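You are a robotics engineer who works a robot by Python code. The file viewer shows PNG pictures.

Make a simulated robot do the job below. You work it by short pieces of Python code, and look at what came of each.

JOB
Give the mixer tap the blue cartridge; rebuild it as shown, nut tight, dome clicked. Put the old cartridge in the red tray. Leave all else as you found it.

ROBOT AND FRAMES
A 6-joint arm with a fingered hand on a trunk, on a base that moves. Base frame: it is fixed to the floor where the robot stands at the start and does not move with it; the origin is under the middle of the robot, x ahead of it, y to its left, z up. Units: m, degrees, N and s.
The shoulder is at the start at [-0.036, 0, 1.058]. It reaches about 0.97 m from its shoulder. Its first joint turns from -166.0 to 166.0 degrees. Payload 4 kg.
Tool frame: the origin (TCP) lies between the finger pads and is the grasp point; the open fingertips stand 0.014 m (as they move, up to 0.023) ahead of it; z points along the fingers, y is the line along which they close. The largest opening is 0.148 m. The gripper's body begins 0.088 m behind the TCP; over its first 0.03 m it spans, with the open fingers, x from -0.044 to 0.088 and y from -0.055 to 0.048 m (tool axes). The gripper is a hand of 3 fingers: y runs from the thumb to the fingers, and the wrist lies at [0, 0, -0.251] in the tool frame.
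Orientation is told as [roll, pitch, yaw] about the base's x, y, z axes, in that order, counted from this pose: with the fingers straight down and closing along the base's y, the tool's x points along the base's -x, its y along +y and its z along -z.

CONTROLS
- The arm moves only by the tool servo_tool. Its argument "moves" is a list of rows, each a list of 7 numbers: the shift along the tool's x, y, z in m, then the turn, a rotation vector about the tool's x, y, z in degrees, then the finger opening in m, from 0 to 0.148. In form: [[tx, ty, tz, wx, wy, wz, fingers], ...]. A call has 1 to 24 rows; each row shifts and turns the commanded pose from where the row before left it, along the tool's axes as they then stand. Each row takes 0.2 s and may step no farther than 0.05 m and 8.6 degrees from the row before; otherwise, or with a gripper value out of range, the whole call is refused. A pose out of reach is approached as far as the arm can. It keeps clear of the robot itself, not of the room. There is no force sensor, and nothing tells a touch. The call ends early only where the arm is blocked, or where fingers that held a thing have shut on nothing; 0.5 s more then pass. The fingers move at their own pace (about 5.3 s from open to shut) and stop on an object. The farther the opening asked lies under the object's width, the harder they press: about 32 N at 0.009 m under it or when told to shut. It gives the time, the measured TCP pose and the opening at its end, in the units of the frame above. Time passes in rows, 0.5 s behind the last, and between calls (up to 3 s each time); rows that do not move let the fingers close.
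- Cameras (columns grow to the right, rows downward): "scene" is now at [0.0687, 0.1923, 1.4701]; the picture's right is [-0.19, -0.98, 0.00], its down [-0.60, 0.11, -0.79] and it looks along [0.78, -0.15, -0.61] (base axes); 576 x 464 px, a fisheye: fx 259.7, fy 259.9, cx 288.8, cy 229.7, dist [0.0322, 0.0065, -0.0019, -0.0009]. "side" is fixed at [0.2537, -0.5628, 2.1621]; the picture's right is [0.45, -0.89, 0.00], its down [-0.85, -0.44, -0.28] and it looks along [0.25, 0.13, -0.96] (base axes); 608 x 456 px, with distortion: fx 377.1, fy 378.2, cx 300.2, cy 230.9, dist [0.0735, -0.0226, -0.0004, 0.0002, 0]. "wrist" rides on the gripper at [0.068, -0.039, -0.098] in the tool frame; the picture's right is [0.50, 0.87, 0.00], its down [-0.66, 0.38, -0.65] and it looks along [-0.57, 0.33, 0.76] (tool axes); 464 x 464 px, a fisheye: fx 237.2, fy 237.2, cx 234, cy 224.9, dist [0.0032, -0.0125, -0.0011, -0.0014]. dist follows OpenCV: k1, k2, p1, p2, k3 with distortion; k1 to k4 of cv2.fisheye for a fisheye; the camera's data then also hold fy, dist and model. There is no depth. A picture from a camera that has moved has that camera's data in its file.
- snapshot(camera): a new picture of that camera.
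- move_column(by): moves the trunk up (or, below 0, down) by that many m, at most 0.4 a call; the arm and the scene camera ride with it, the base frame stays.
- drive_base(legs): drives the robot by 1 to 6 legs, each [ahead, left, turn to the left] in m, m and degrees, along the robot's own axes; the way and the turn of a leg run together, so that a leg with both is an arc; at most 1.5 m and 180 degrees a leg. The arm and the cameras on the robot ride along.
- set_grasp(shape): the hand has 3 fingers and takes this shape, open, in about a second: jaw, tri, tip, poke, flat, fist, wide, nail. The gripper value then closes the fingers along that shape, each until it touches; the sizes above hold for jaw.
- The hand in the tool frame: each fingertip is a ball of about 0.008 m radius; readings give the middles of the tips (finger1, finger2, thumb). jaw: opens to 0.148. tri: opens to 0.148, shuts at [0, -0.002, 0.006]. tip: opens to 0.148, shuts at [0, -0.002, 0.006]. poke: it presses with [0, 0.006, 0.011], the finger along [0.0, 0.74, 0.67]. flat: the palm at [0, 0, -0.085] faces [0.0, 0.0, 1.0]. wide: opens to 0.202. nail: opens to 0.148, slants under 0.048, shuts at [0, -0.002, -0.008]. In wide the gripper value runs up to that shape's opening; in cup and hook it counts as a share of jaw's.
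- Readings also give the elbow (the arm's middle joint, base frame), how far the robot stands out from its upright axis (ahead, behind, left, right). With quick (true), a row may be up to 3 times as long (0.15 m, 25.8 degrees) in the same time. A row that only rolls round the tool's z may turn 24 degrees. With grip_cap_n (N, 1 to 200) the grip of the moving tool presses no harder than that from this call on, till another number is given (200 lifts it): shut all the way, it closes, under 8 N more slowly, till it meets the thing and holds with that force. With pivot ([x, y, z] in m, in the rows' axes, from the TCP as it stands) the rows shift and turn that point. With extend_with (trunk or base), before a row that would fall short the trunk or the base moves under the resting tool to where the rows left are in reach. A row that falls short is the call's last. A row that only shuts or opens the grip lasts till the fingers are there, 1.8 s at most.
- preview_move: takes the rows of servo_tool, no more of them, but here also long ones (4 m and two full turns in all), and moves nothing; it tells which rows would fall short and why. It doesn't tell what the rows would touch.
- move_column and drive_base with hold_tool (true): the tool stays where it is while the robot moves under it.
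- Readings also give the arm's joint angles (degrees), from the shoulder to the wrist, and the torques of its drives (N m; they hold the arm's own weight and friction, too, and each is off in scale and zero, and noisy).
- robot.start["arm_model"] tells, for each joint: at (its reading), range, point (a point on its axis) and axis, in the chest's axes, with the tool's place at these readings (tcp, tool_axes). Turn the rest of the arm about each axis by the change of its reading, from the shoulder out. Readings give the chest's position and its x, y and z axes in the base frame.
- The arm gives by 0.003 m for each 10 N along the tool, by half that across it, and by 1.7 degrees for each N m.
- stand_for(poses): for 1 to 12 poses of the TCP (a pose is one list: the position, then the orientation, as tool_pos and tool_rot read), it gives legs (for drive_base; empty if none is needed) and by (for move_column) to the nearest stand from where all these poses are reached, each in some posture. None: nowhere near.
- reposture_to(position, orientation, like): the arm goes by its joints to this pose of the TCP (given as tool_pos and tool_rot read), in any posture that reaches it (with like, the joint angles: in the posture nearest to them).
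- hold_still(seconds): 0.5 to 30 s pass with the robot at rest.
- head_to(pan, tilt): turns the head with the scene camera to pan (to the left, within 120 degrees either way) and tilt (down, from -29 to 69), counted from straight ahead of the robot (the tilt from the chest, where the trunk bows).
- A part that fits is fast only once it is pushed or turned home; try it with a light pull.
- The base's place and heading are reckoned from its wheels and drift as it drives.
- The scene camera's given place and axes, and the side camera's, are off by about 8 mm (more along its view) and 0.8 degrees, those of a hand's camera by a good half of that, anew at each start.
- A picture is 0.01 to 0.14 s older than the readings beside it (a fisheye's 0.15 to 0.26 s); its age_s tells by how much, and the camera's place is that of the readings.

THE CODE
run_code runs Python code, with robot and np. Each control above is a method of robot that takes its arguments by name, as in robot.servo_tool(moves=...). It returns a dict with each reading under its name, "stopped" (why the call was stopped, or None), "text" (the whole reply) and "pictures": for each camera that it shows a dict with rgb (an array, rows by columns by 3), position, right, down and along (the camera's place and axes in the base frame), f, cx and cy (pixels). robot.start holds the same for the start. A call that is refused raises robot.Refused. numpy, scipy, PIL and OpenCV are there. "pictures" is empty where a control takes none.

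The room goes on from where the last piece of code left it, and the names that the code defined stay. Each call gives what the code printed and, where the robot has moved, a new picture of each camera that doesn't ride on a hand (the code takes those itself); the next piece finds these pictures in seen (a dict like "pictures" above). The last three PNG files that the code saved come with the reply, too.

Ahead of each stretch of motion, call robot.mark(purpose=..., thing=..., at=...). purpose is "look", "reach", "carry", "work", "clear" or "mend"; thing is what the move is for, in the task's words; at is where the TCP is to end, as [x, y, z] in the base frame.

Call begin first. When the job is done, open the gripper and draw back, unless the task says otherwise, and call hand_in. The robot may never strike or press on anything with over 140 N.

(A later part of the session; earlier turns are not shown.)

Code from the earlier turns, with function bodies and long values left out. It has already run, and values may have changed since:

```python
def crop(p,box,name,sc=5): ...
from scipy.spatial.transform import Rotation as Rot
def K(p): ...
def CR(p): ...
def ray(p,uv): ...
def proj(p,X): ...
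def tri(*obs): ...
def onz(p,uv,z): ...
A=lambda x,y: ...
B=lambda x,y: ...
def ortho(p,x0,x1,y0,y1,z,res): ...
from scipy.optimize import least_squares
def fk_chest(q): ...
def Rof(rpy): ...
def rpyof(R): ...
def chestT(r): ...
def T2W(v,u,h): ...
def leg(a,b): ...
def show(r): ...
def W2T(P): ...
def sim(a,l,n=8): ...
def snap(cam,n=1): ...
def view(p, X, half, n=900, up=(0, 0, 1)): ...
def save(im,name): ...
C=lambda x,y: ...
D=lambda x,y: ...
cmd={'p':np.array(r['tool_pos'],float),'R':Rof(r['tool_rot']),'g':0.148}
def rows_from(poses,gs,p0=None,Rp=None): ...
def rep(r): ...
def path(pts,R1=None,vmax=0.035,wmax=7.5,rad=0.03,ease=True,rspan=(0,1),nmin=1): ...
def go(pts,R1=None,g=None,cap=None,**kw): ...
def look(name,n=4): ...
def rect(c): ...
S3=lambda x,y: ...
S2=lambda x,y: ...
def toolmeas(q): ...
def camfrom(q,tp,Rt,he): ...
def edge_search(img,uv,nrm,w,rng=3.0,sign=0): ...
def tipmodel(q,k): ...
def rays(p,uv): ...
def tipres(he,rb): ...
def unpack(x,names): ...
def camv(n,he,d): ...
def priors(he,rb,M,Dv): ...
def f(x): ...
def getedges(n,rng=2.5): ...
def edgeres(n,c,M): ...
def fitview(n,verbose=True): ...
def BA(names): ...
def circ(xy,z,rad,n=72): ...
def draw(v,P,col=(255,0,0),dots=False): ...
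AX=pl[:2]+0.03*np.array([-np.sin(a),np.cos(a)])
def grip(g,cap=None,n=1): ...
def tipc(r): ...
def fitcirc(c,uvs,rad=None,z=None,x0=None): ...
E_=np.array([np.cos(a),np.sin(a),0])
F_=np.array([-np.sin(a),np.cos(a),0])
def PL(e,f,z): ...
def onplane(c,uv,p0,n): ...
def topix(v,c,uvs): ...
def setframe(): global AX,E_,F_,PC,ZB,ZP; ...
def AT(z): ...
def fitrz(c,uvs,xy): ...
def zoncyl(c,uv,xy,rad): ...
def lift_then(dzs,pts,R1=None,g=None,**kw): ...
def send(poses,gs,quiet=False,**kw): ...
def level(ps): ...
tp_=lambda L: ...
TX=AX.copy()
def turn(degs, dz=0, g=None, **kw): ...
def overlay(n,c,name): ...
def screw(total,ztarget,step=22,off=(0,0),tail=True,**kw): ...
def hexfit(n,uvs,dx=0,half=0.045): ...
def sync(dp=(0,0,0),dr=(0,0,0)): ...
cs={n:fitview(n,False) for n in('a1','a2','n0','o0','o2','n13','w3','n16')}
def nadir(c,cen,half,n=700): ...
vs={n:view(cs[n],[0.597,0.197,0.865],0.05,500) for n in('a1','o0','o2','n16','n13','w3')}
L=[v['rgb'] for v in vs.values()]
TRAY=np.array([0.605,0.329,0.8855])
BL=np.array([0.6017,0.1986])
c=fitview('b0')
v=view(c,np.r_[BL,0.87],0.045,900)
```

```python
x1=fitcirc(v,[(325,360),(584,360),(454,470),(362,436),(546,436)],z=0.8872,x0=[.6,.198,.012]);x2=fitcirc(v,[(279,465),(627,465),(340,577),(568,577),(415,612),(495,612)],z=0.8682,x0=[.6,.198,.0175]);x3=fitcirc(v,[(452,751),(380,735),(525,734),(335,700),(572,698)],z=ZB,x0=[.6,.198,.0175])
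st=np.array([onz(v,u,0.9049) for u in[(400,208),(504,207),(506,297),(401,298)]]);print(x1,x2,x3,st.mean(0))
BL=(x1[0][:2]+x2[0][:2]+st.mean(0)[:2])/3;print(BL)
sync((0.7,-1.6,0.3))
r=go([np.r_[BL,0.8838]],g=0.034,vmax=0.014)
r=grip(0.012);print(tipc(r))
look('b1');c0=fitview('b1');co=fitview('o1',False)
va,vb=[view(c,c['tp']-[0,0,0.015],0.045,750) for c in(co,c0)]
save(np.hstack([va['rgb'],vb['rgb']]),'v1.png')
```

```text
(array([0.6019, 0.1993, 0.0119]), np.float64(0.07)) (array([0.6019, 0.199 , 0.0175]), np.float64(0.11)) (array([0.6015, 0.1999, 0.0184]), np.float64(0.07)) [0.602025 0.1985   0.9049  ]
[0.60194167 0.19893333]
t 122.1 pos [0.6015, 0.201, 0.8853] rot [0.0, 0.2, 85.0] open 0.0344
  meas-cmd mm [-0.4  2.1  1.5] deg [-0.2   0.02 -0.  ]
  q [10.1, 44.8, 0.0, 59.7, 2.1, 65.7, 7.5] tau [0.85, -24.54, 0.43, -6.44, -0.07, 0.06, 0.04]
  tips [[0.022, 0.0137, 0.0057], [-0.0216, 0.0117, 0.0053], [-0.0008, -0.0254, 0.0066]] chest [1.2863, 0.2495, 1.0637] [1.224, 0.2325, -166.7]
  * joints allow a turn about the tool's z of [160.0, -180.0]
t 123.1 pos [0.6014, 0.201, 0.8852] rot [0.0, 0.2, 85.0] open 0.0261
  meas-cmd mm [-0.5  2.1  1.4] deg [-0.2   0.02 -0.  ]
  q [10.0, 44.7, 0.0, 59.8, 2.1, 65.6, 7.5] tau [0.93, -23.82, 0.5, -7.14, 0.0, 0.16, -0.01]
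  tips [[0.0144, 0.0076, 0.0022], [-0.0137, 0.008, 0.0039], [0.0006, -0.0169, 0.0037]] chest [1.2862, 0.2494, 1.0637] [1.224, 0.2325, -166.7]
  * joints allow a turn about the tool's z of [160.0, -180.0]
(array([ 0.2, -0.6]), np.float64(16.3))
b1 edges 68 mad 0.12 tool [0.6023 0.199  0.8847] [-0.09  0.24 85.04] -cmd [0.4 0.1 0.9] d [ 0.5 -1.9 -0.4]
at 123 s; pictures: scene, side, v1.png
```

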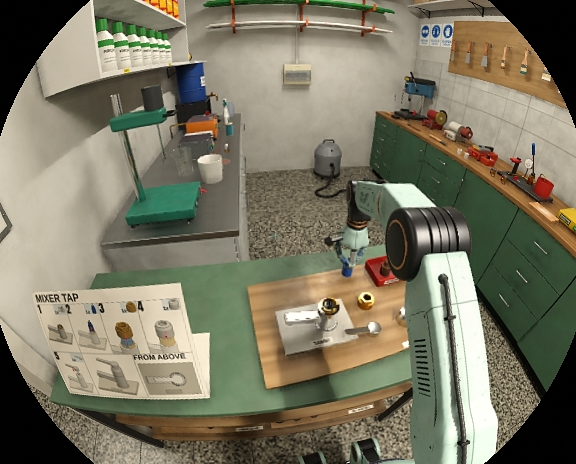

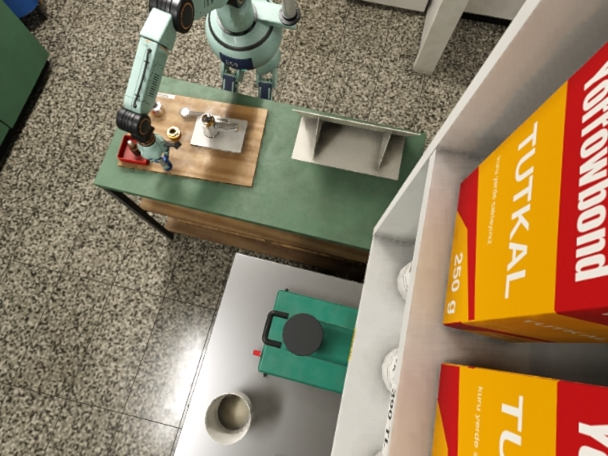

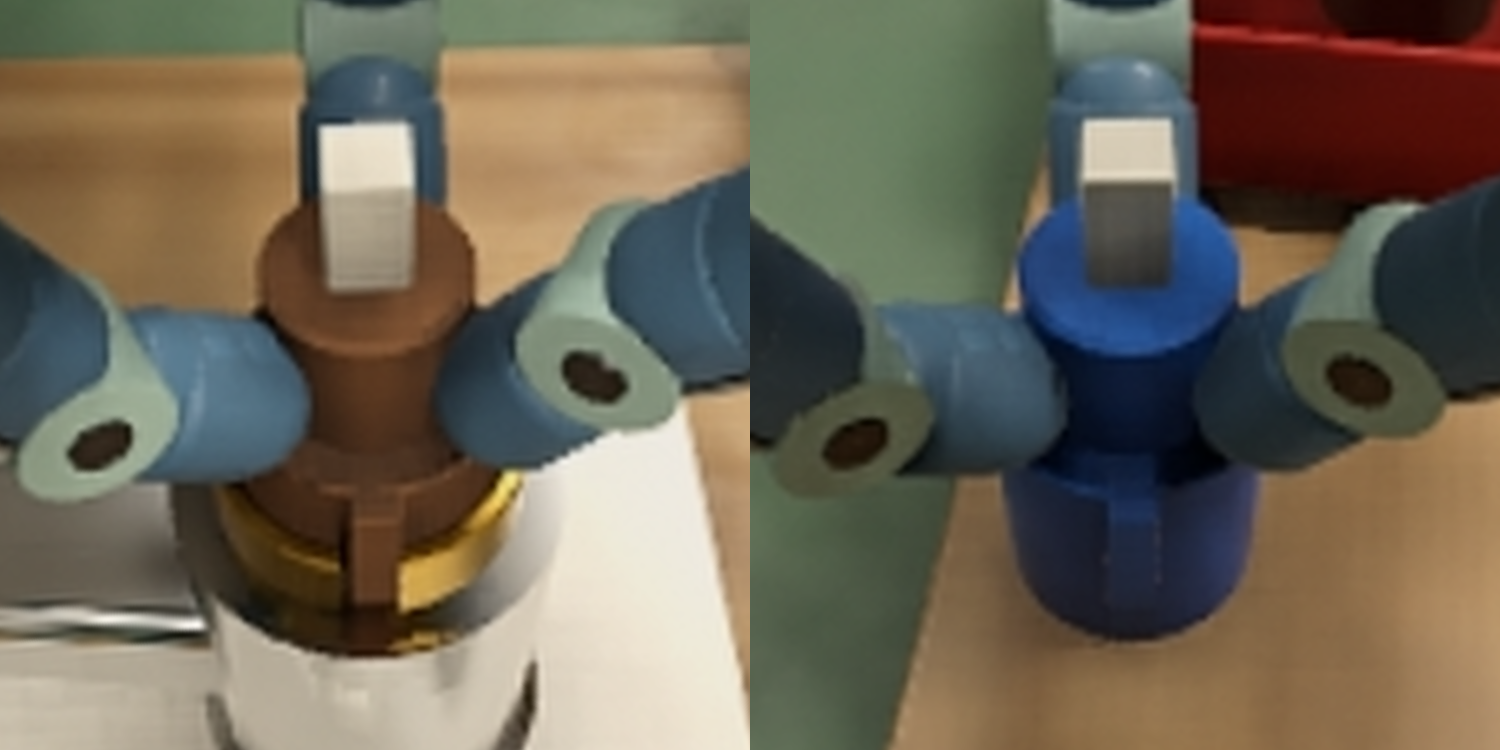

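```python
def tail(ps,dz=0.0006):
    p,R=ps[-1];return ps[:-1]+[(p+[0,0,dz*4],R),(p+[0,0,dz],R),(p,R)]
def carry(dzs,pts,R1=None,gs=None,quick=False,**kw):
    ps=[(cmd['p']+[0,0,dz],cmd['R']) for dz in dzs]
    sv=dict(cmd);cmd['p']=ps[-1][0];ps+=tail(path(pts,R1,**kw));cmd.update(sv)
    g=[cmd['g']]*len(ps) if gs is None else [cmd['g']]*len(dzs)+[gs]*(len(ps)-len(dzs))
    return send(ps,g,**({'quick':True} if quick else {}))
robot.mark(purpose='carry',thing='blue cartridge, into the tap',at=AT(0.956).tolist())
r=carry([0.005,0.017],[np.r_[BL,0.98],np.r_[BL*.5+TX*.5,1.025],AT(1.025),AT(0.9905)],Rof([0,0,165.2]),vmax=0.035,rad=0.035,wmax=8.4)
look('b2');c=fitview('b2')
v=view(c,np.r_[AX,0.96],0.04,1000);save(v,'v1.png')
```

```text
t 126.6 pos [0.8022, 0.1193, 0.9914] rot [0.3, -0.3, 165.1] open 0.0262
  meas-cmd mm [0.  2.1 0.9] deg [-0.21  0.37 -0.1 ]
  q [-1.9, 9.3, 0.0, 103.7, -0.3, 56.5, -59.9] tau [0.25, -14.85, 0.45, -6.76, -0.07, 0.08, 0.1]
  tips [[0.0144, 0.0076, 0.0022], [-0.0137, 0.008, 0.0039], [0.0006, -0.0169, 0.0037]] chest [1.2862, 0.2494, 1.0637] [1.2241, 0.2325, -166.7]
  * joints allow a turn about the tool's z of [230.0, -110.0]
b2 edges 271 mad 0.08 tool [0.8027 0.1194 0.9909] [  0.26  -0.38 165.16] -cmd [0.5 2.1 0.4] d [0.2 0.6 0.2]
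at 127 s; pictures: scene, side, v1.png
```

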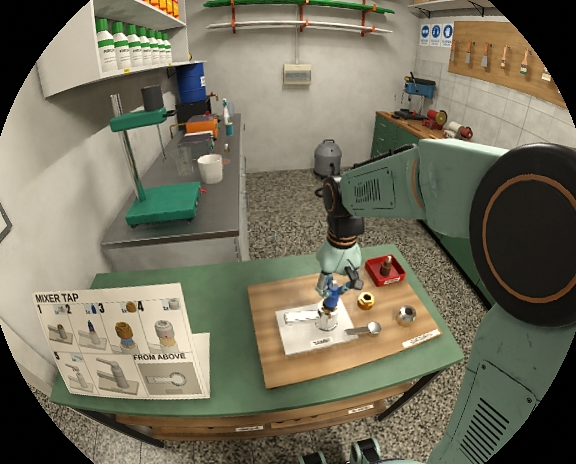

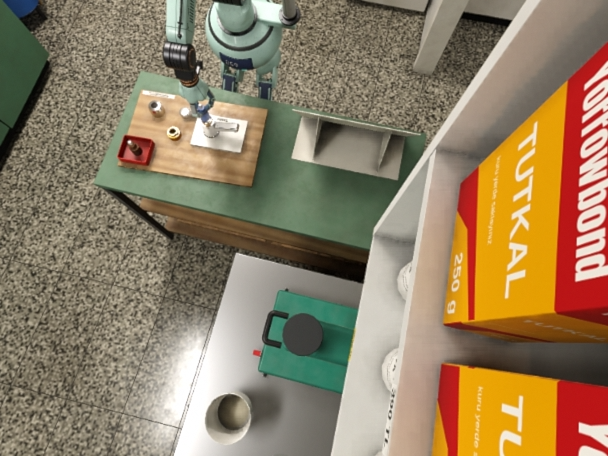

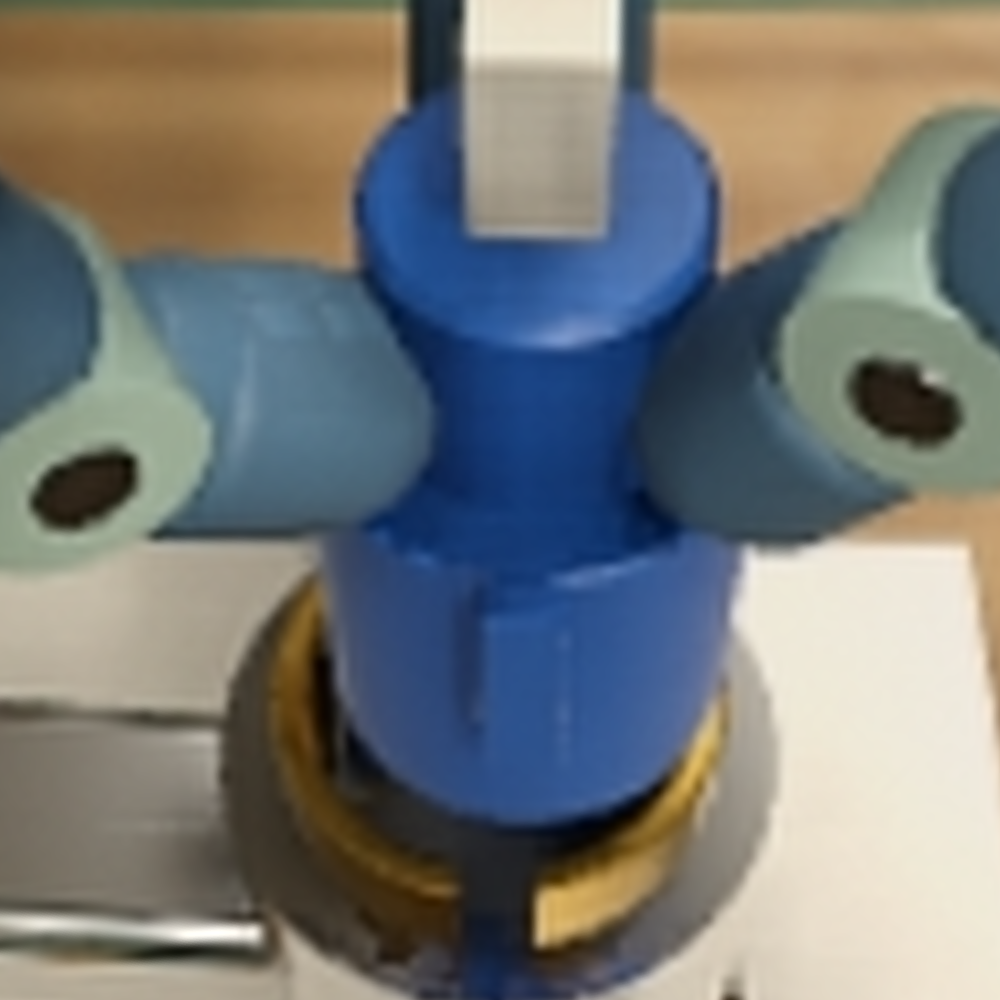

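```python
zt=c['tp'][2]
print('neck',fitcirc(v,[(355,215),(721,212),(538,351),(410,306),(667,306)],z=zt+0.0025,x0=[.8,.118,.012]))
print('foot',fitcirc(v,[(530,826),(440,808),(620,806),(370,762),(690,758)],z=zt-0.0565,x0=[.8,.118,.0175]),fitcirc(v,[(530,826),(440,808),(620,806),(370,762),(690,758)],rad=0.0175,x0=[.8,.118,.93]))
print('collar',fitcirc(v,[(269,700),(730,700),(325,835),(676,828),(455,893),(545,893)],z=0.927,x0=[.8,.118,.02]))
print('body',fitcirc(v,[(219,762),(781,762),(300,925),(700,925),(420,988),(580,988)],z=0.9178,x0=[.8,.118,.027]))
sl=[onz(v,u,0.927) for u in[(462,893),(535,893)]];print('slot',sl,[np.degrees(np.arctan2(x[1]-AX[1],x[0]-AX[0])) for x in sl])
ky=[onz(v,u,zt-0.0168) for u in[(487,614),(567,614)]];print('key',ky)
st=[onz(v,u,zt+0.0025) for u in[(468,239),(607,239)]];d=st[1]-st[0];print(st,np.degrees(np.arctan2(d[1],d[0]))-90)
va,vb=[view(x,x['tp']+x['Rt']@[0,0,0.02],0.04,750,up=-x['Rt'][:,2]) for x in(c0,c)]
save(np.hstack([va['rgb'],vb['rgb']]),'v1.png')
```

```text
neck (array([0.7998, 0.1192, 0.0121]), np.float64(0.19))
foot (array([0.7994, 0.1191, 0.0191]), np.float64(0.06)) (array([0.8064, 0.1208, 0.9474]), np.float64(0.06))
collar (array([0.8011, 0.1169, 0.0218]), np.float64(0.38))
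body (array([0.8012, 0.117 , 0.0276]), np.float64(0.08))
slot [array([0.8224, 0.1194, 0.927 ]), array([0.8207, 0.1257, 0.927 ])] [np.float64(6.091162326964343), np.float64(24.553677154422502)]
key [array([0.8203, 0.1214, 0.9741]), array([0.8188, 0.1267, 0.9741])]
[array([0.804 , 0.1156, 0.9934]), array([0.8016, 0.1244, 0.9934])] 15.255118703058187
at 127 s; pictures: v1.png
```

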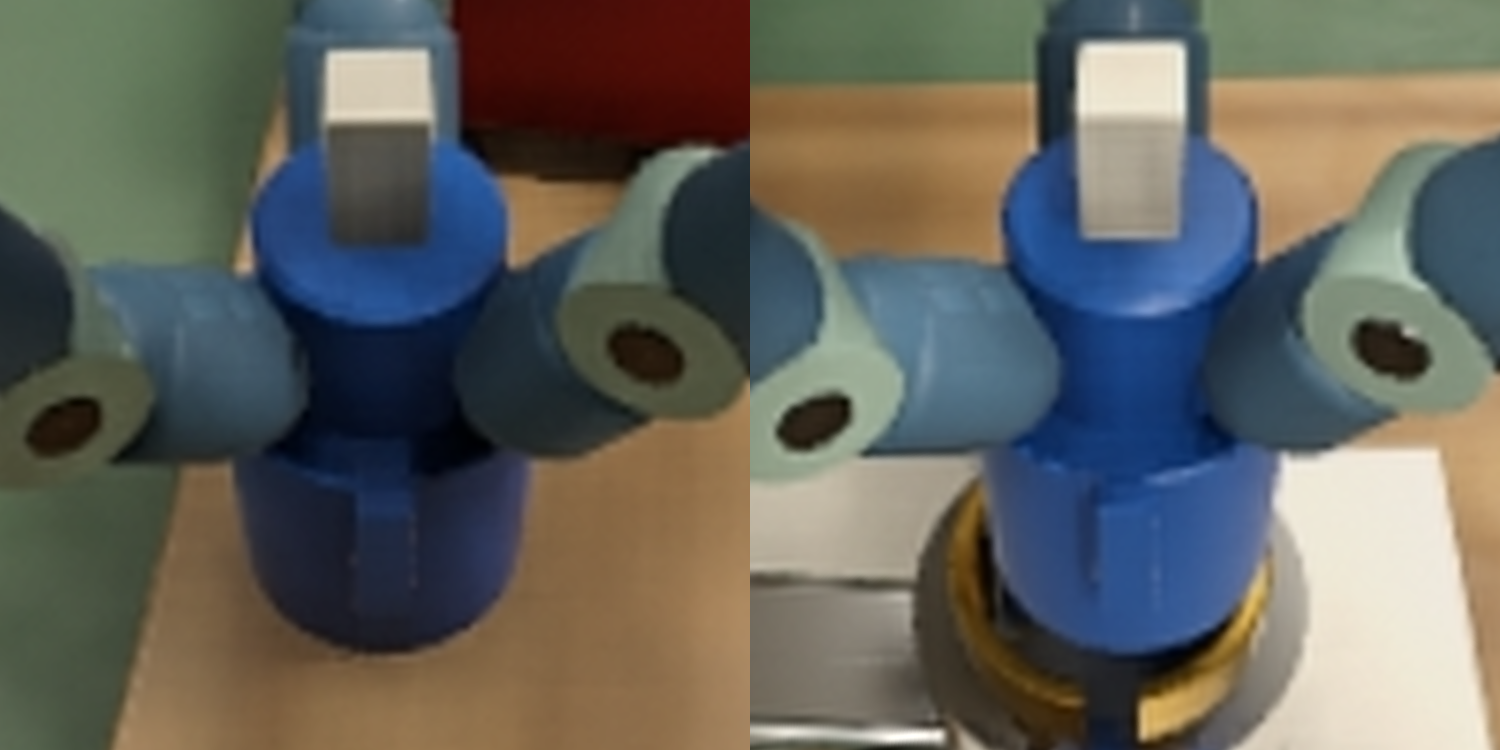

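```python
def to_tool(c,X): return c['Rt'].T@(np.array(X)-c['tp'])
cam_dir=np.array([0.866,-0.5,0])
foot_t=to_tool(c0,np.r_[BL,ZB])+0.0003*cam_dir;neck_t=to_tool(c0,np.r_[BL,0.8872])-0.0007*cam_dir
print(foot_t,neck_t,c['tp']+c['Rt']@foot_t,c['tp']+c['Rt']@neck_t)
def sync_to(c):
    cmd['p']=c['tp'].copy();cmd['R']=c['Rt'].copy()
sync_to(c)
Rg=Rof([0,0,165.3]);u=Rg@(neck_t-foot_t);u/=np.linalg.norm(u);Rg=Rot.from_rotvec(np.cross(u,[0,0,1])*0.6).as_matrix()@Rg
dxy=-(Rg@foot_t)*[1,1,0];print(rpyof(Rg),dxy)
ps=[(AT(z)+dxy,Rg) for z in(0.988,0.9855,0.983,0.980,0.976,0.972,0.9695,0.969)]
r=send(ps,[0.012]*len(ps))
look('b3');c=fitview('b3')
v=view(c,np.r_[AX,0.945],0.04,1000);save(v,'v1.png')
```

```text
[0.00014454 0.00028767 0.05642186] [-0.00047445  0.00069844 -0.00254942] [0.80236512 0.11891488 0.93449634] [0.80210579 0.11883298 0.99347168]
[  0.23944289  -0.36081205 165.29924607] [0.0003367  0.00045284 0.        ]
t 128.3 pos [0.8022, 0.1172, 0.9688] rot [0.3, -0.3, 165.6] open 0.0265
  meas-cmd mm [-0.3 -0.5 -0.2] deg [-0.07 -0.04  0.3 ]
  q [-2.2, 11.0, 0.0, 105.2, -0.3, 53.4, -60.0] tau [0.23, -16.04, 0.7, -6.55, -0.12, -0.03, -0.01]
  tips [[0.0144, 0.0076, 0.0022], [-0.0137, 0.008, 0.0039], [0.0006, -0.0169, 0.0037]] chest [1.2862, 0.2494, 1.0637] [1.224, 0.2325, -166.7]
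  * joints allow a turn about the tool's z of [230.0, -110.0]
b3 edges 232 mad 0.09 tool [0.8026 0.117  0.9706] [  0.33  -0.39 165.57] -cmd [ 0.1 -0.7  1.6] d [ 0.4 -0.5  1.4]
at 128 s; pictures: scene, side, v1.png
```

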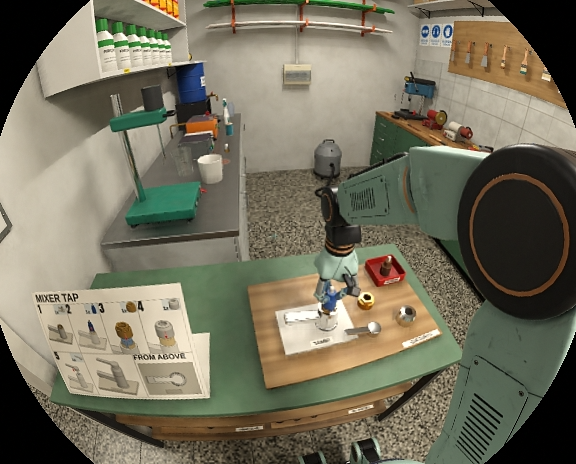

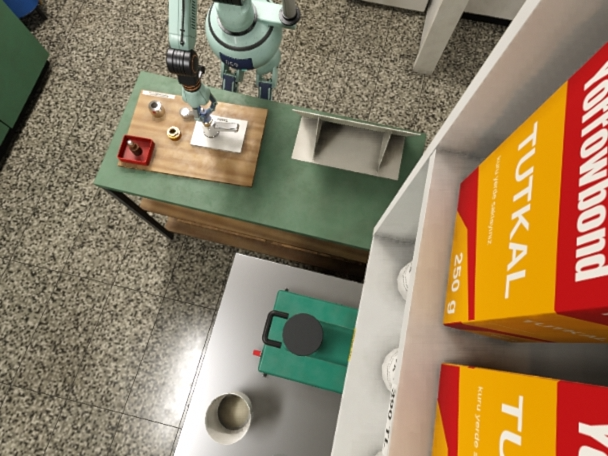

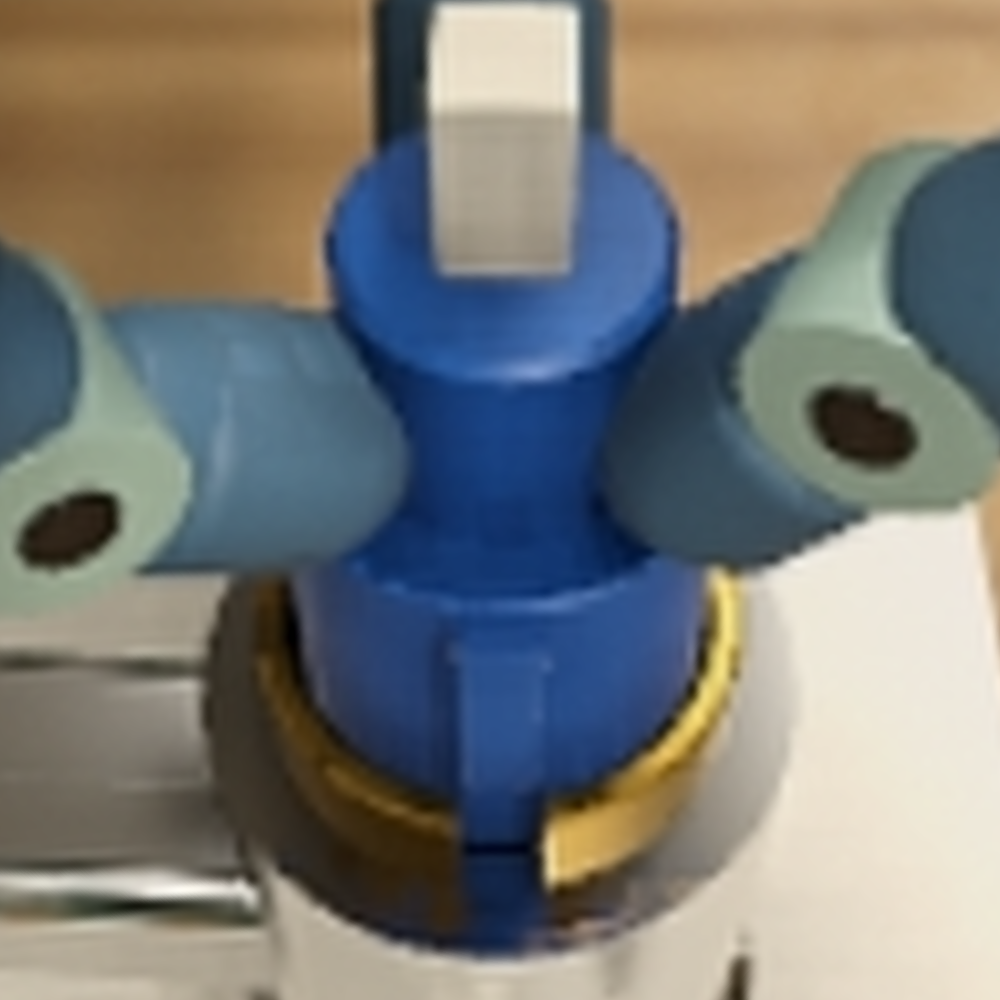

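```python
robot.mark(purpose='work',thing='blue cartridge: press it home',at=AT(0.956).tolist())
ps=[(AT(z)+dxy,Rg) for z in(0.966,0.962,0.958,0.955,0.9525,0.952)]
r=send(ps,[0.012]*len(ps))
look('b4');c=fitview('b4')
va,vb=[view(x,np.r_[AX,0.945],0.04,750) for x in(co,c)]
save(np.hstack([va['rgb'],vb['rgb']]),'v1.png')
```

```text
t 129.6 pos [0.8016, 0.1162, 0.9564] rot [0.3, -0.3, 165.6] open 0.0264
  meas-cmd mm [-0.9 -1.5  4.4] deg [-0.07 -0.04  0.3 ]
  q [-2.2, 12.1, 0.0, 106.2, -0.4, 51.2, -60.0] tau [0.09, -11.5, 0.83, -3.68, -0.13, 0.02, 0.01]
  tips [[0.0144, 0.0076, 0.0022], [-0.0137, 0.0077, 0.003], [0.0006, -0.0169, 0.0037]] chest [1.2868, 0.2496, 1.0638] [1.2241, 0.2325, -166.7]
  * joints allow a turn about the tool's z of [230.0, -110.0]
b4 edges 196 mad 0.09 tool [0.8029 0.1168 0.9548] [  0.33  -0.51 165.6 ] -cmd [ 0.3 -0.9  2.8] d [ 0.6 -0.  -1.2]
at 130 s; pictures: scene, side, v1.png
```

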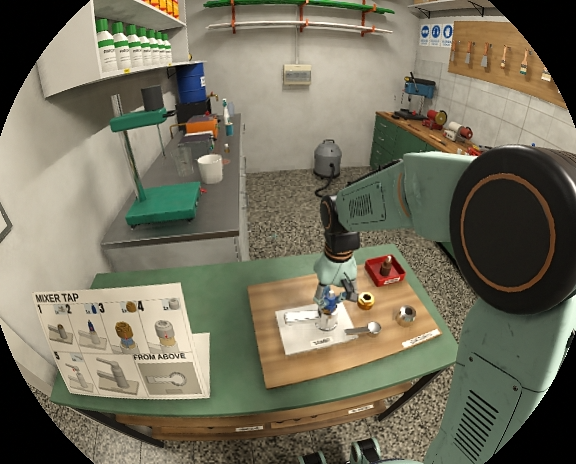

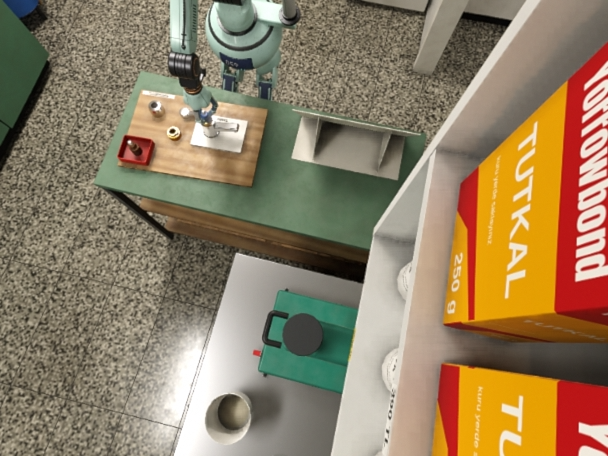

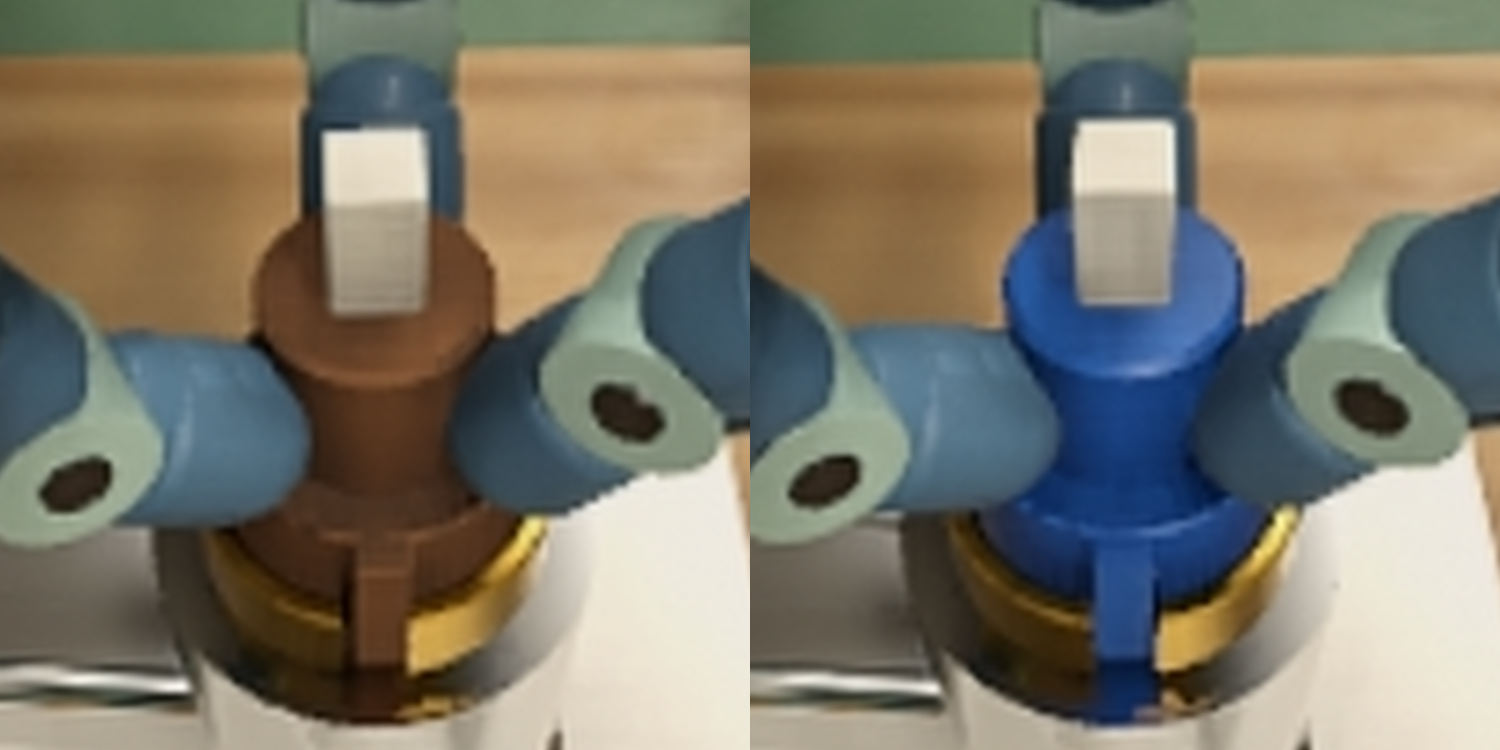

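```python
ps=[(AT(z)+dxy,Rg) for z in(0.950,0.9485,0.948)]
r=send(ps,[0.012]*len(ps))
look('b5');c1=fitview('b5')
robot.mark(purpose='clear',thing='blue cartridge',at=AT(1.01).tolist())
r=send([(AT(0.955)+dxy,Rg)]*2,[0.04,0.04])
look('b6');c2=fitview('b6')
vv=[view(x,np.r_[AX,0.945],0.04,750) for x in(c1,c2)]
for v in vv:
    for z,rad in[(0.9588,0.012),(0.9398,0.0176),(0.9178,0.027)]: draw(v,circ(AX,z,rad,30),(255,0,255),True)
    draw(v,[np.r_[AX,0.9765]+0.0044*(a*E_+b*F_) for a in(-1,1) for b in(-1,1)],(255,0,0),True)
save(np.hstack([v['rgb'] for v in vv]),'v1.png')
```

```text
t 130.3 pos [0.8016, 0.1162, 0.9562] rot [0.3, -0.4, 165.6] open 0.0265
  meas-cmd mm [-0.9 -1.5  8.2] deg [-0.05  0.05  0.3 ]
  q [-2.2, 12.1, 0.0, 106.2, -0.4, 51.1, -59.9] tau [-0.16, -6.95, 0.61, -1.88, -0.09, 0.07, 0.02]
  tips [[0.0144, 0.0076, 0.0022], [-0.0137, 0.0077, 0.003], [0.0006, -0.0169, 0.0037]] chest [1.2875, 0.2483, 1.0633] [1.2241, 0.2325, -166.7]
  * joints allow a turn about the tool's z of [230.0, -110.0]
b5 edges 193 mad 0.1 tool [0.8028 0.1167 0.9545] [  0.32  -0.59 165.59] -cmd [ 0.3 -0.9  6.5] d [ 0.5 -0.1 -1.2]
t 131.2 pos [0.802, 0.1175, 0.956] rot [0.3, -0.3, 165.6] open 0.0395
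  meas-cmd mm [-0.5 -0.2  1. ] deg [-0.07 -0.04  0.3 ]
  q [-2.2, 12.1, 0.0, 106.2, -0.4, 51.3, -60.0] tau [0.32, -15.18, 0.82, -6.15, -0.07, 0.08, 0.02]
  tips [[0.0222, 0.0128, 0.0048], [-0.0222, 0.0131, 0.0054], [0.0007, -0.026, 0.0051]] chest [1.2883, 0.2495, 1.0639] [1.224, 0.2325, -166.7]
  * joints allow a turn about the tool's z of [230.0, -110.0]
b6 edges 194 mad 0.07 tool [0.8029 0.1166 0.9548] [  0.32  -0.48 165.59] -cmd [ 0.4 -1.  -0.2] d [ 0.6 -0.7 -0.8]
at 131 s; pictures: scene, side, v1.png
```

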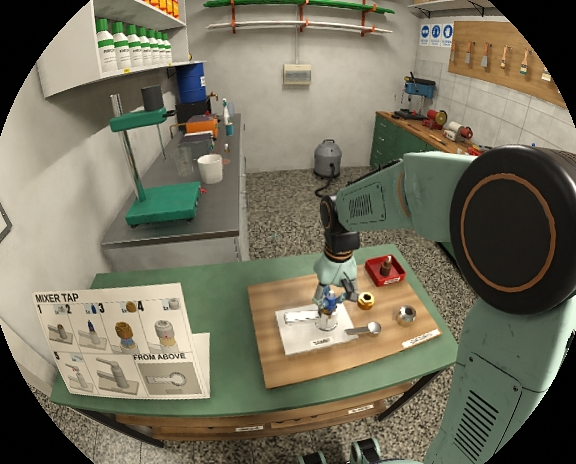

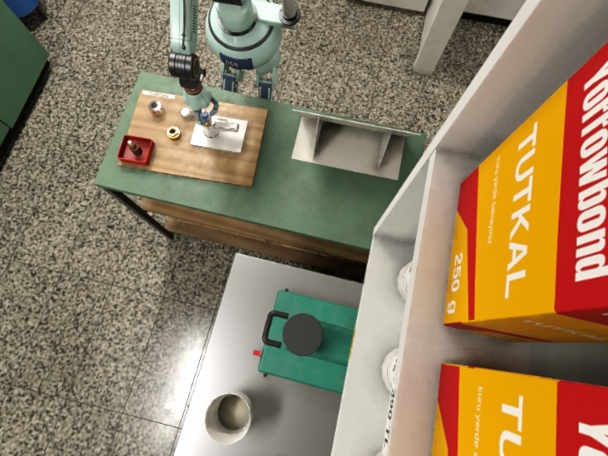

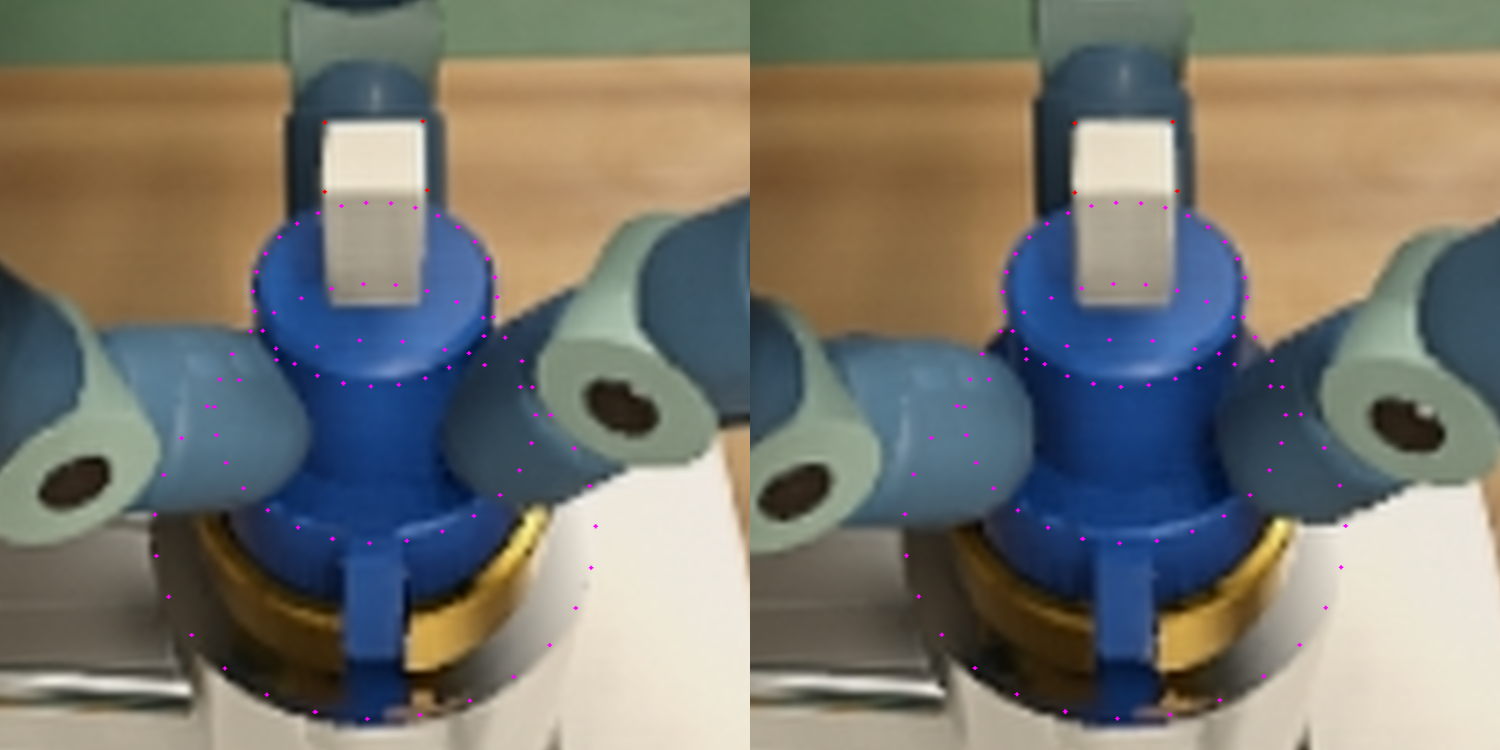

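```python
cn=fitview('n18',False);vn=view(cn,cn['tp'],0.045,750)
P=np.array([onz(vn,u,ZB+0.0325) for u in[(200,276),(247,414),(447,447),(566,339),(497,201),(324,182)]]);NXY=P.mean(0)[:2];print(NXY,np.linalg.norm(P[:,:2]-NXY,axis=1))
sync((0.2,-0.7,0),(0,0,0.3))
robot.mark(purpose='reach',thing='nut',at=[NXY[0],NXY[1],0.8485])
r=carry([0.008,0.024],[AT(1.025),np.r_[NXY,1.0],np.r_[NXY,0.885]],Rof([0,0,-170]),gs=0.06,vmax=0.035,rad=0.03)
look('m0');c=fitview('m0')
v=view(c,np.r_[NXY,0.85],0.045,750)
for z,rad in[(ZB+0.0325,0.0125),(ZB+0.0243,0.0243),(ZB,0.0243)]: draw(v,circ(NXY,z,rad,30),(255,0,255),True)
save(v,'v1.png')
```

```text
[0.72933333 0.2414    ] [0.02071813 0.02058934 0.0207265  0.02070775 0.02176452 0.02111203]
t 134.3 pos [0.7288, 0.2426, 0.8844] rot [0.2, 0.4, -170.0] open 0.0603
  meas-cmd mm [-0.5  1.2 -0.6] deg [-0.13 -0.43 -0.  ]
  q [13.8, 26.0, 0.0, 96.6, 3.3, 48.1, -102.7] tau [0.65, -19.3, 0.44, -5.61, -0.16, 0.04, -0.08]
  tips [[0.033, 0.0192, 0.0063], [-0.0331, 0.0194, 0.0058], [-0.0004, -0.0378, 0.0057]] chest [1.2883, 0.2496, 1.0639] [1.224, 0.2325, -166.7]
  * joints allow a turn about the tool's z of [270.0, -70.0]
m0 edges 109 mad 0.08 tool [0.7289 0.2419 0.8844] [   0.09    0.36 -170.44] -cmd [-0.5  0.5 -0.6] d [-0.2 -0.8 -0.7]
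at 134 s; pictures: scene, side, v1.png
```

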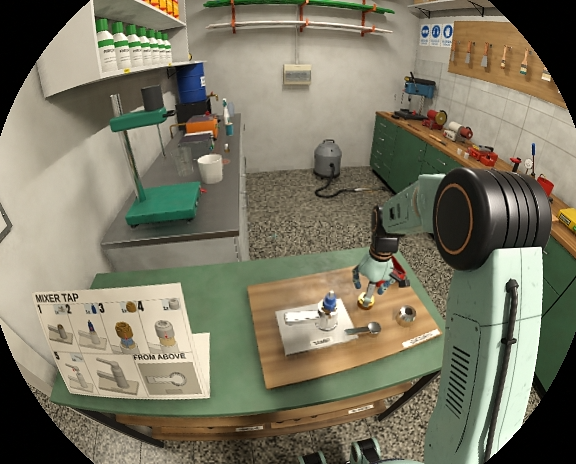

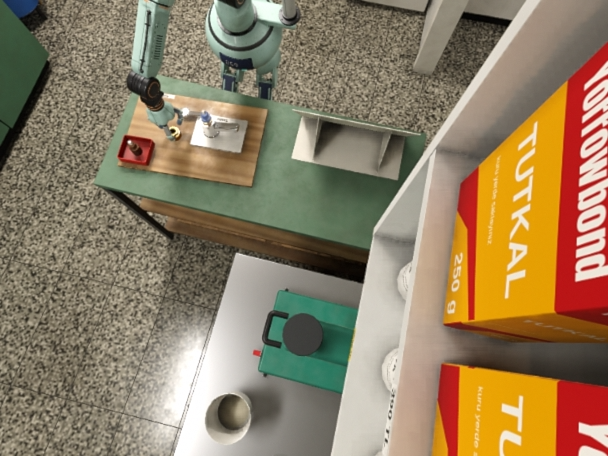

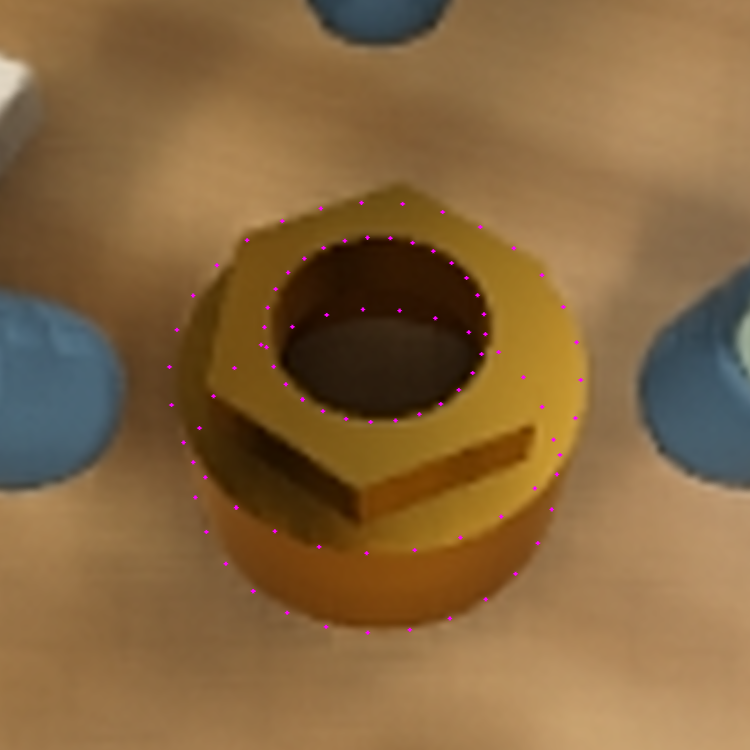

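```python
sync((-0.5,0.7,-0.3),(-0.1,-0.4,0));NXY=NXY+[-0.0005,0.0005]
r=go([np.r_[NXY,0.8487]],Rof([0,0,-170]),g=0.056,vmax=0.014)
r=grip(0.034);print(tipc(r))
look('m1');c0=fitview('m1')
robot.mark(purpose='carry',thing='nut, onto the tap',at=AT(0.946).tolist())
r=carry([0.005,0.017,0.035],[np.r_[NXY,0.99],np.r_[NXY*.5+TX*.5,1.035],AT(1.03),AT(1.002)],Rof([0,0,-90]),vmax=0.035,rad=0.03,wmax=8.4)
look('m2');c=fitview('m2')
va,vb=[view(x,x['tp']+x['Rt']@[0,0,0.005],0.04,750,up=-x['Rt'][:,2]) for x in(c0,c)]
save(np.hstack([va['rgb'],vb['rgb']]),'v1.png')
```

```text
t 135.3 pos [0.7282, 0.2431, 0.8488] rot [0.0, -0.1, -169.9] open 0.0551
  meas-cmd mm [-0.6  1.2  0.1] deg [-0.02  0.1   0.1 ]
  q [13.7, 29.2, 0.0, 97.9, 3.6, 43.1, -103.0] tau [0.58, -20.14, 0.5, -5.49, -0.14, 0.11, -0.05]
  tips [[0.0312, 0.0186, 0.0062], [-0.0315, 0.0178, 0.0058], [-0.0001, -0.035, 0.0064]] chest [1.2883, 0.2496, 1.0639] [1.224, 0.2325, -166.7]
  * joints allow a turn about the tool's z of [270.0, -70.0]
t 136.2 pos [0.7283, 0.243, 0.8485] rot [0.0, -0.1, -170.0] open 0.0438
  meas-cmd mm [-0.5  1.1 -0.2] deg [-0.02  0.1  -0.  ]
  q [13.7, 29.2, 0.0, 97.9, 3.6, 43.1, -103.0] tau [0.88, -19.75, 0.66, -5.4, -0.03, 0.16, -0.03]
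  tips [[0.025, 0.0158, 0.0055], [-0.025, 0.0144, 0.0053], [-0.0002, -0.0272, 0.0052]] chest [1.2883, 0.2495, 1.0639] [1.224, 0.2325, -166.7]
  * joints allow a turn about the tool's z of [270.0, -70.0]
(array([0.4, 1.3]), np.float64(28.5))
m1 edges 83 mad 0.08 tool [0.7288 0.2424 0.8475] [   0.02   -0.08 -170.  ] -cmd [-0.   0.5 -1.2] d [-0.2 -0.2 -0.4]
t 139.8 pos [0.8026, 0.116, 1.0018] rot [-0.1, 0.3, -90.1] open 0.0439
  meas-cmd mm [ 0.4 -1.2 -0.2] deg [ 0.3  0.1 -0.1]
  q [-2.5, 8.8, 0.0, 102.6, -1.0, 58.6, -163.7] tau [0.35, -15.52, 0.51, -6.79, -0.06, 0.03, 0.03]
  tips [[0.0262, 0.0148, 0.0048], [-0.024, 0.015, 0.0049], [-0.0002, -0.0272, 0.0052]] chest [1.2883, 0.2495, 1.0639] [1.224, 0.2325, -166.7]
  * joints allow a turn about the tool's z of [330.0, 0.0]
m2 edges 190 mad 0.07 tool [0.8021 0.1161 1.0018] [ -0.09   0.41 -89.98] -cmd [-0.1 -1.1 -0.2] d [-0.7  0.2  0.3]
at 140 s; pictures: scene, side, v1.png
```

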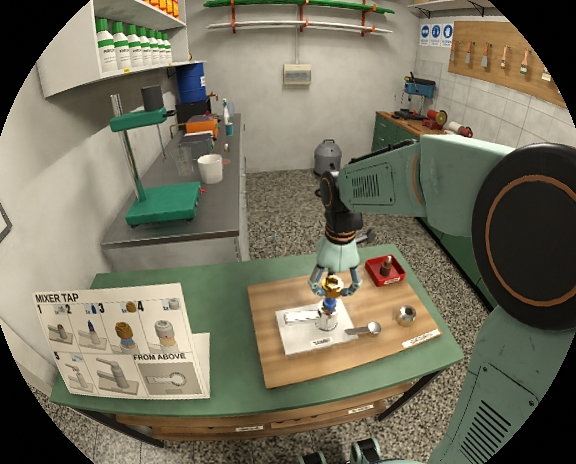

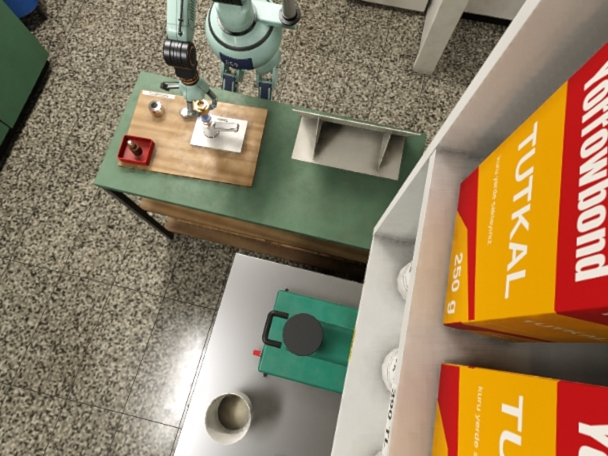

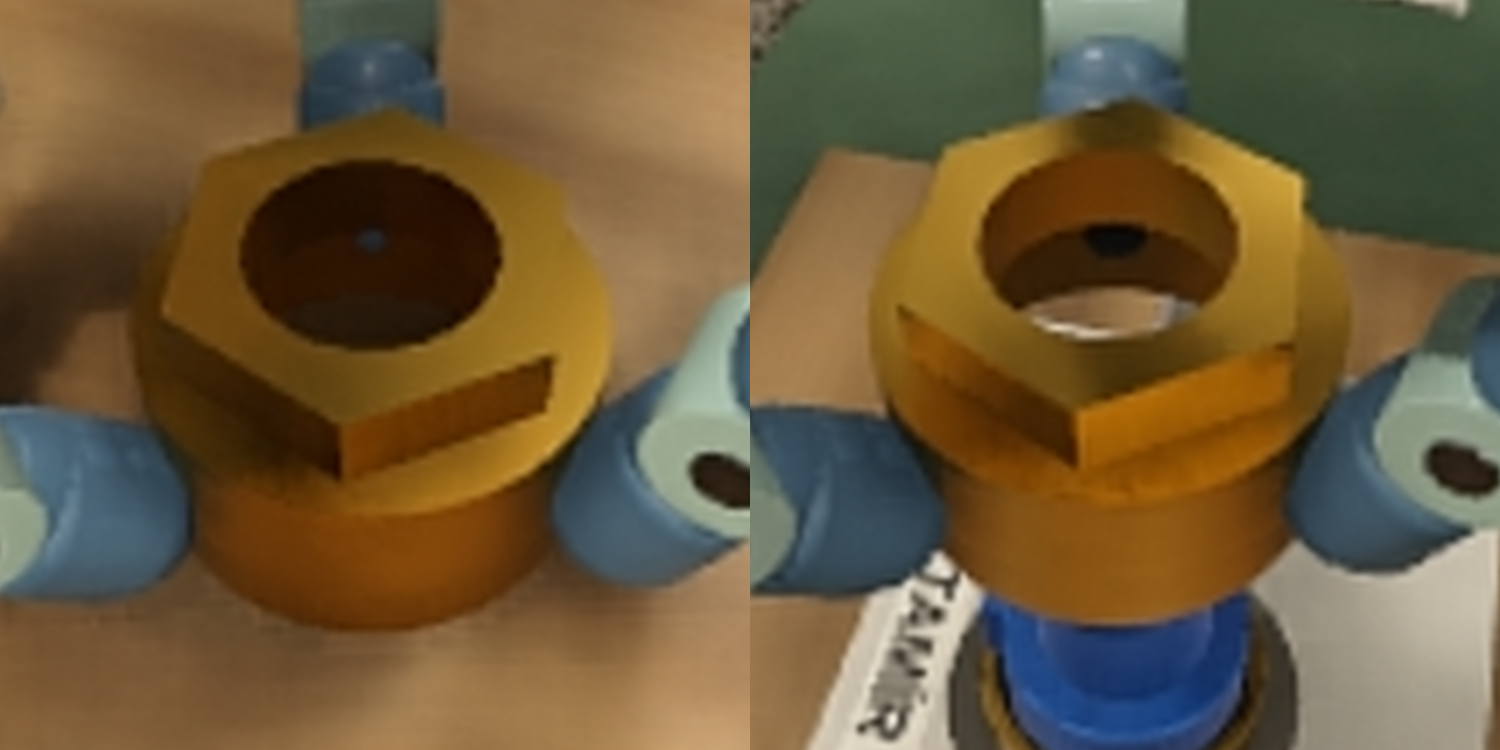

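```python
def hexpose(v,c,uvs,zfix=None,tilt=False):
    uvs=np.array(uvs,float)
    def model(x):
        a=x[3]-np.arange(len(uvs))*np.pi/3
        L=0.0209*np.c_[np.cos(a),np.sin(a),0*a]
        if tilt: L=Rot.from_rotvec([x[4],x[5],0]).apply(L)
        return c['tp']+(L+[x[0],x[1],x[2] if zfix is None else zfix])@c['Rt'].T
    best=min((least_squares(lambda x:(proj(v,model(x))-uvs).ravel(),[0,0,-0.013,a0,0,0],x_scale=[.001,.001,.001,.1,.1,.1]) for a0 in(0,2,4)),key=lambda s:s.cost)
    print('hex in tool',(best.x[:3]*1000).round(2),np.degrees(best.x[3:]).round(1),'rms',np.sqrt(2*best.cost/uvs.size).round(1));return best.x
ha=[(161,314),(341,423),(555,355),(567,188),(393,106),(208,160)];hb=[(147,305),(329,411),(545,345),(555,181),(380,98),(195,151)]
print(c0['tp'][2]-ZB-0.0325)
for t in(False,True): xa=hexpose(va,c0,ha,tilt=t);xb=hexpose(vb,c,hb,tilt=t)
xa=hexpose(va,c0,ha,zfix=-0.0132);xb=hexpose(vb,c,hb,zfix=-0.0132);print(tipc(r))
```

```text
-0.013213001277302655
hex in tool [ -0.5    0.67 -13.48] [38.1  0.   0. ] rms 1.8
hex in tool [ -0.37   1.93 -14.23] [37.8  0.   0. ] rms 2.2
hex in tool [ -0.56   0.71 -13.41] [38.1 -0.  -0.1] rms 1.8
hex in tool [ -0.16   1.8  -14.49] [397.6  -0.3   0.8] rms 2.0
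hex in tool [ -0.71   0.79 -12.28] [38.1  0.   0. ] rms 1.9
hex in tool [ -1.16   2.4  -13.  ] [37.8  0.   0. ] rms 2.7
(array([1. , 1.3]), np.float64(28.5))
at 140 s; pictures: none, as the robot has not moved
```

```python
sync_to(c);off=np.array([-0.0003,0.0019]);Rg=Rof([0,0,-90]);dxy=-Rg@np.r_[off,0]
ps=[(AT(z)+dxy,Rg) for z in(0.996,0.985,0.974,0.966,0.961,0.958,0.955,0.9525,0.952)]
r=send(ps,[0.034]*len(ps))
look('m3');c=fitview('m3')
v=view(c,np.r_[AX,0.95],0.04,900);save(v,'v1.png')
```

```text
t 141.9 pos [0.8, 0.1183, 0.9513] rot [-0.2, -0.1, -90.1] open 0.0441
  meas-cmd mm [-0.3  0.8 -0.7] deg [-0.1  0.2 -0.1]
  q [-2.0, 12.7, 0.0, 106.1, -0.3, 51.1, -164.5] tau [0.39, -16.2, 0.27, -6.39, -0.04, 0.02, -0.05]
  tips [[0.0259, 0.0155, 0.0047], [-0.0263, 0.0146, 0.0045], [-0.0002, -0.0272, 0.0052]] chest [1.2883, 0.2495, 1.0639] [1.2241, 0.2325, -166.7]
  * joints allow a turn about the tool's z of [330.0, 0.0]
m3 edges 188 mad 0.08 tool [0.8002 0.1179 0.9515] [ -0.04  -0.16 -90.03] -cmd [-0.1  0.4 -0.5] d [ 0.  -0.7  0.3]
at 142 s; pictures: scene, side, v1.png
```

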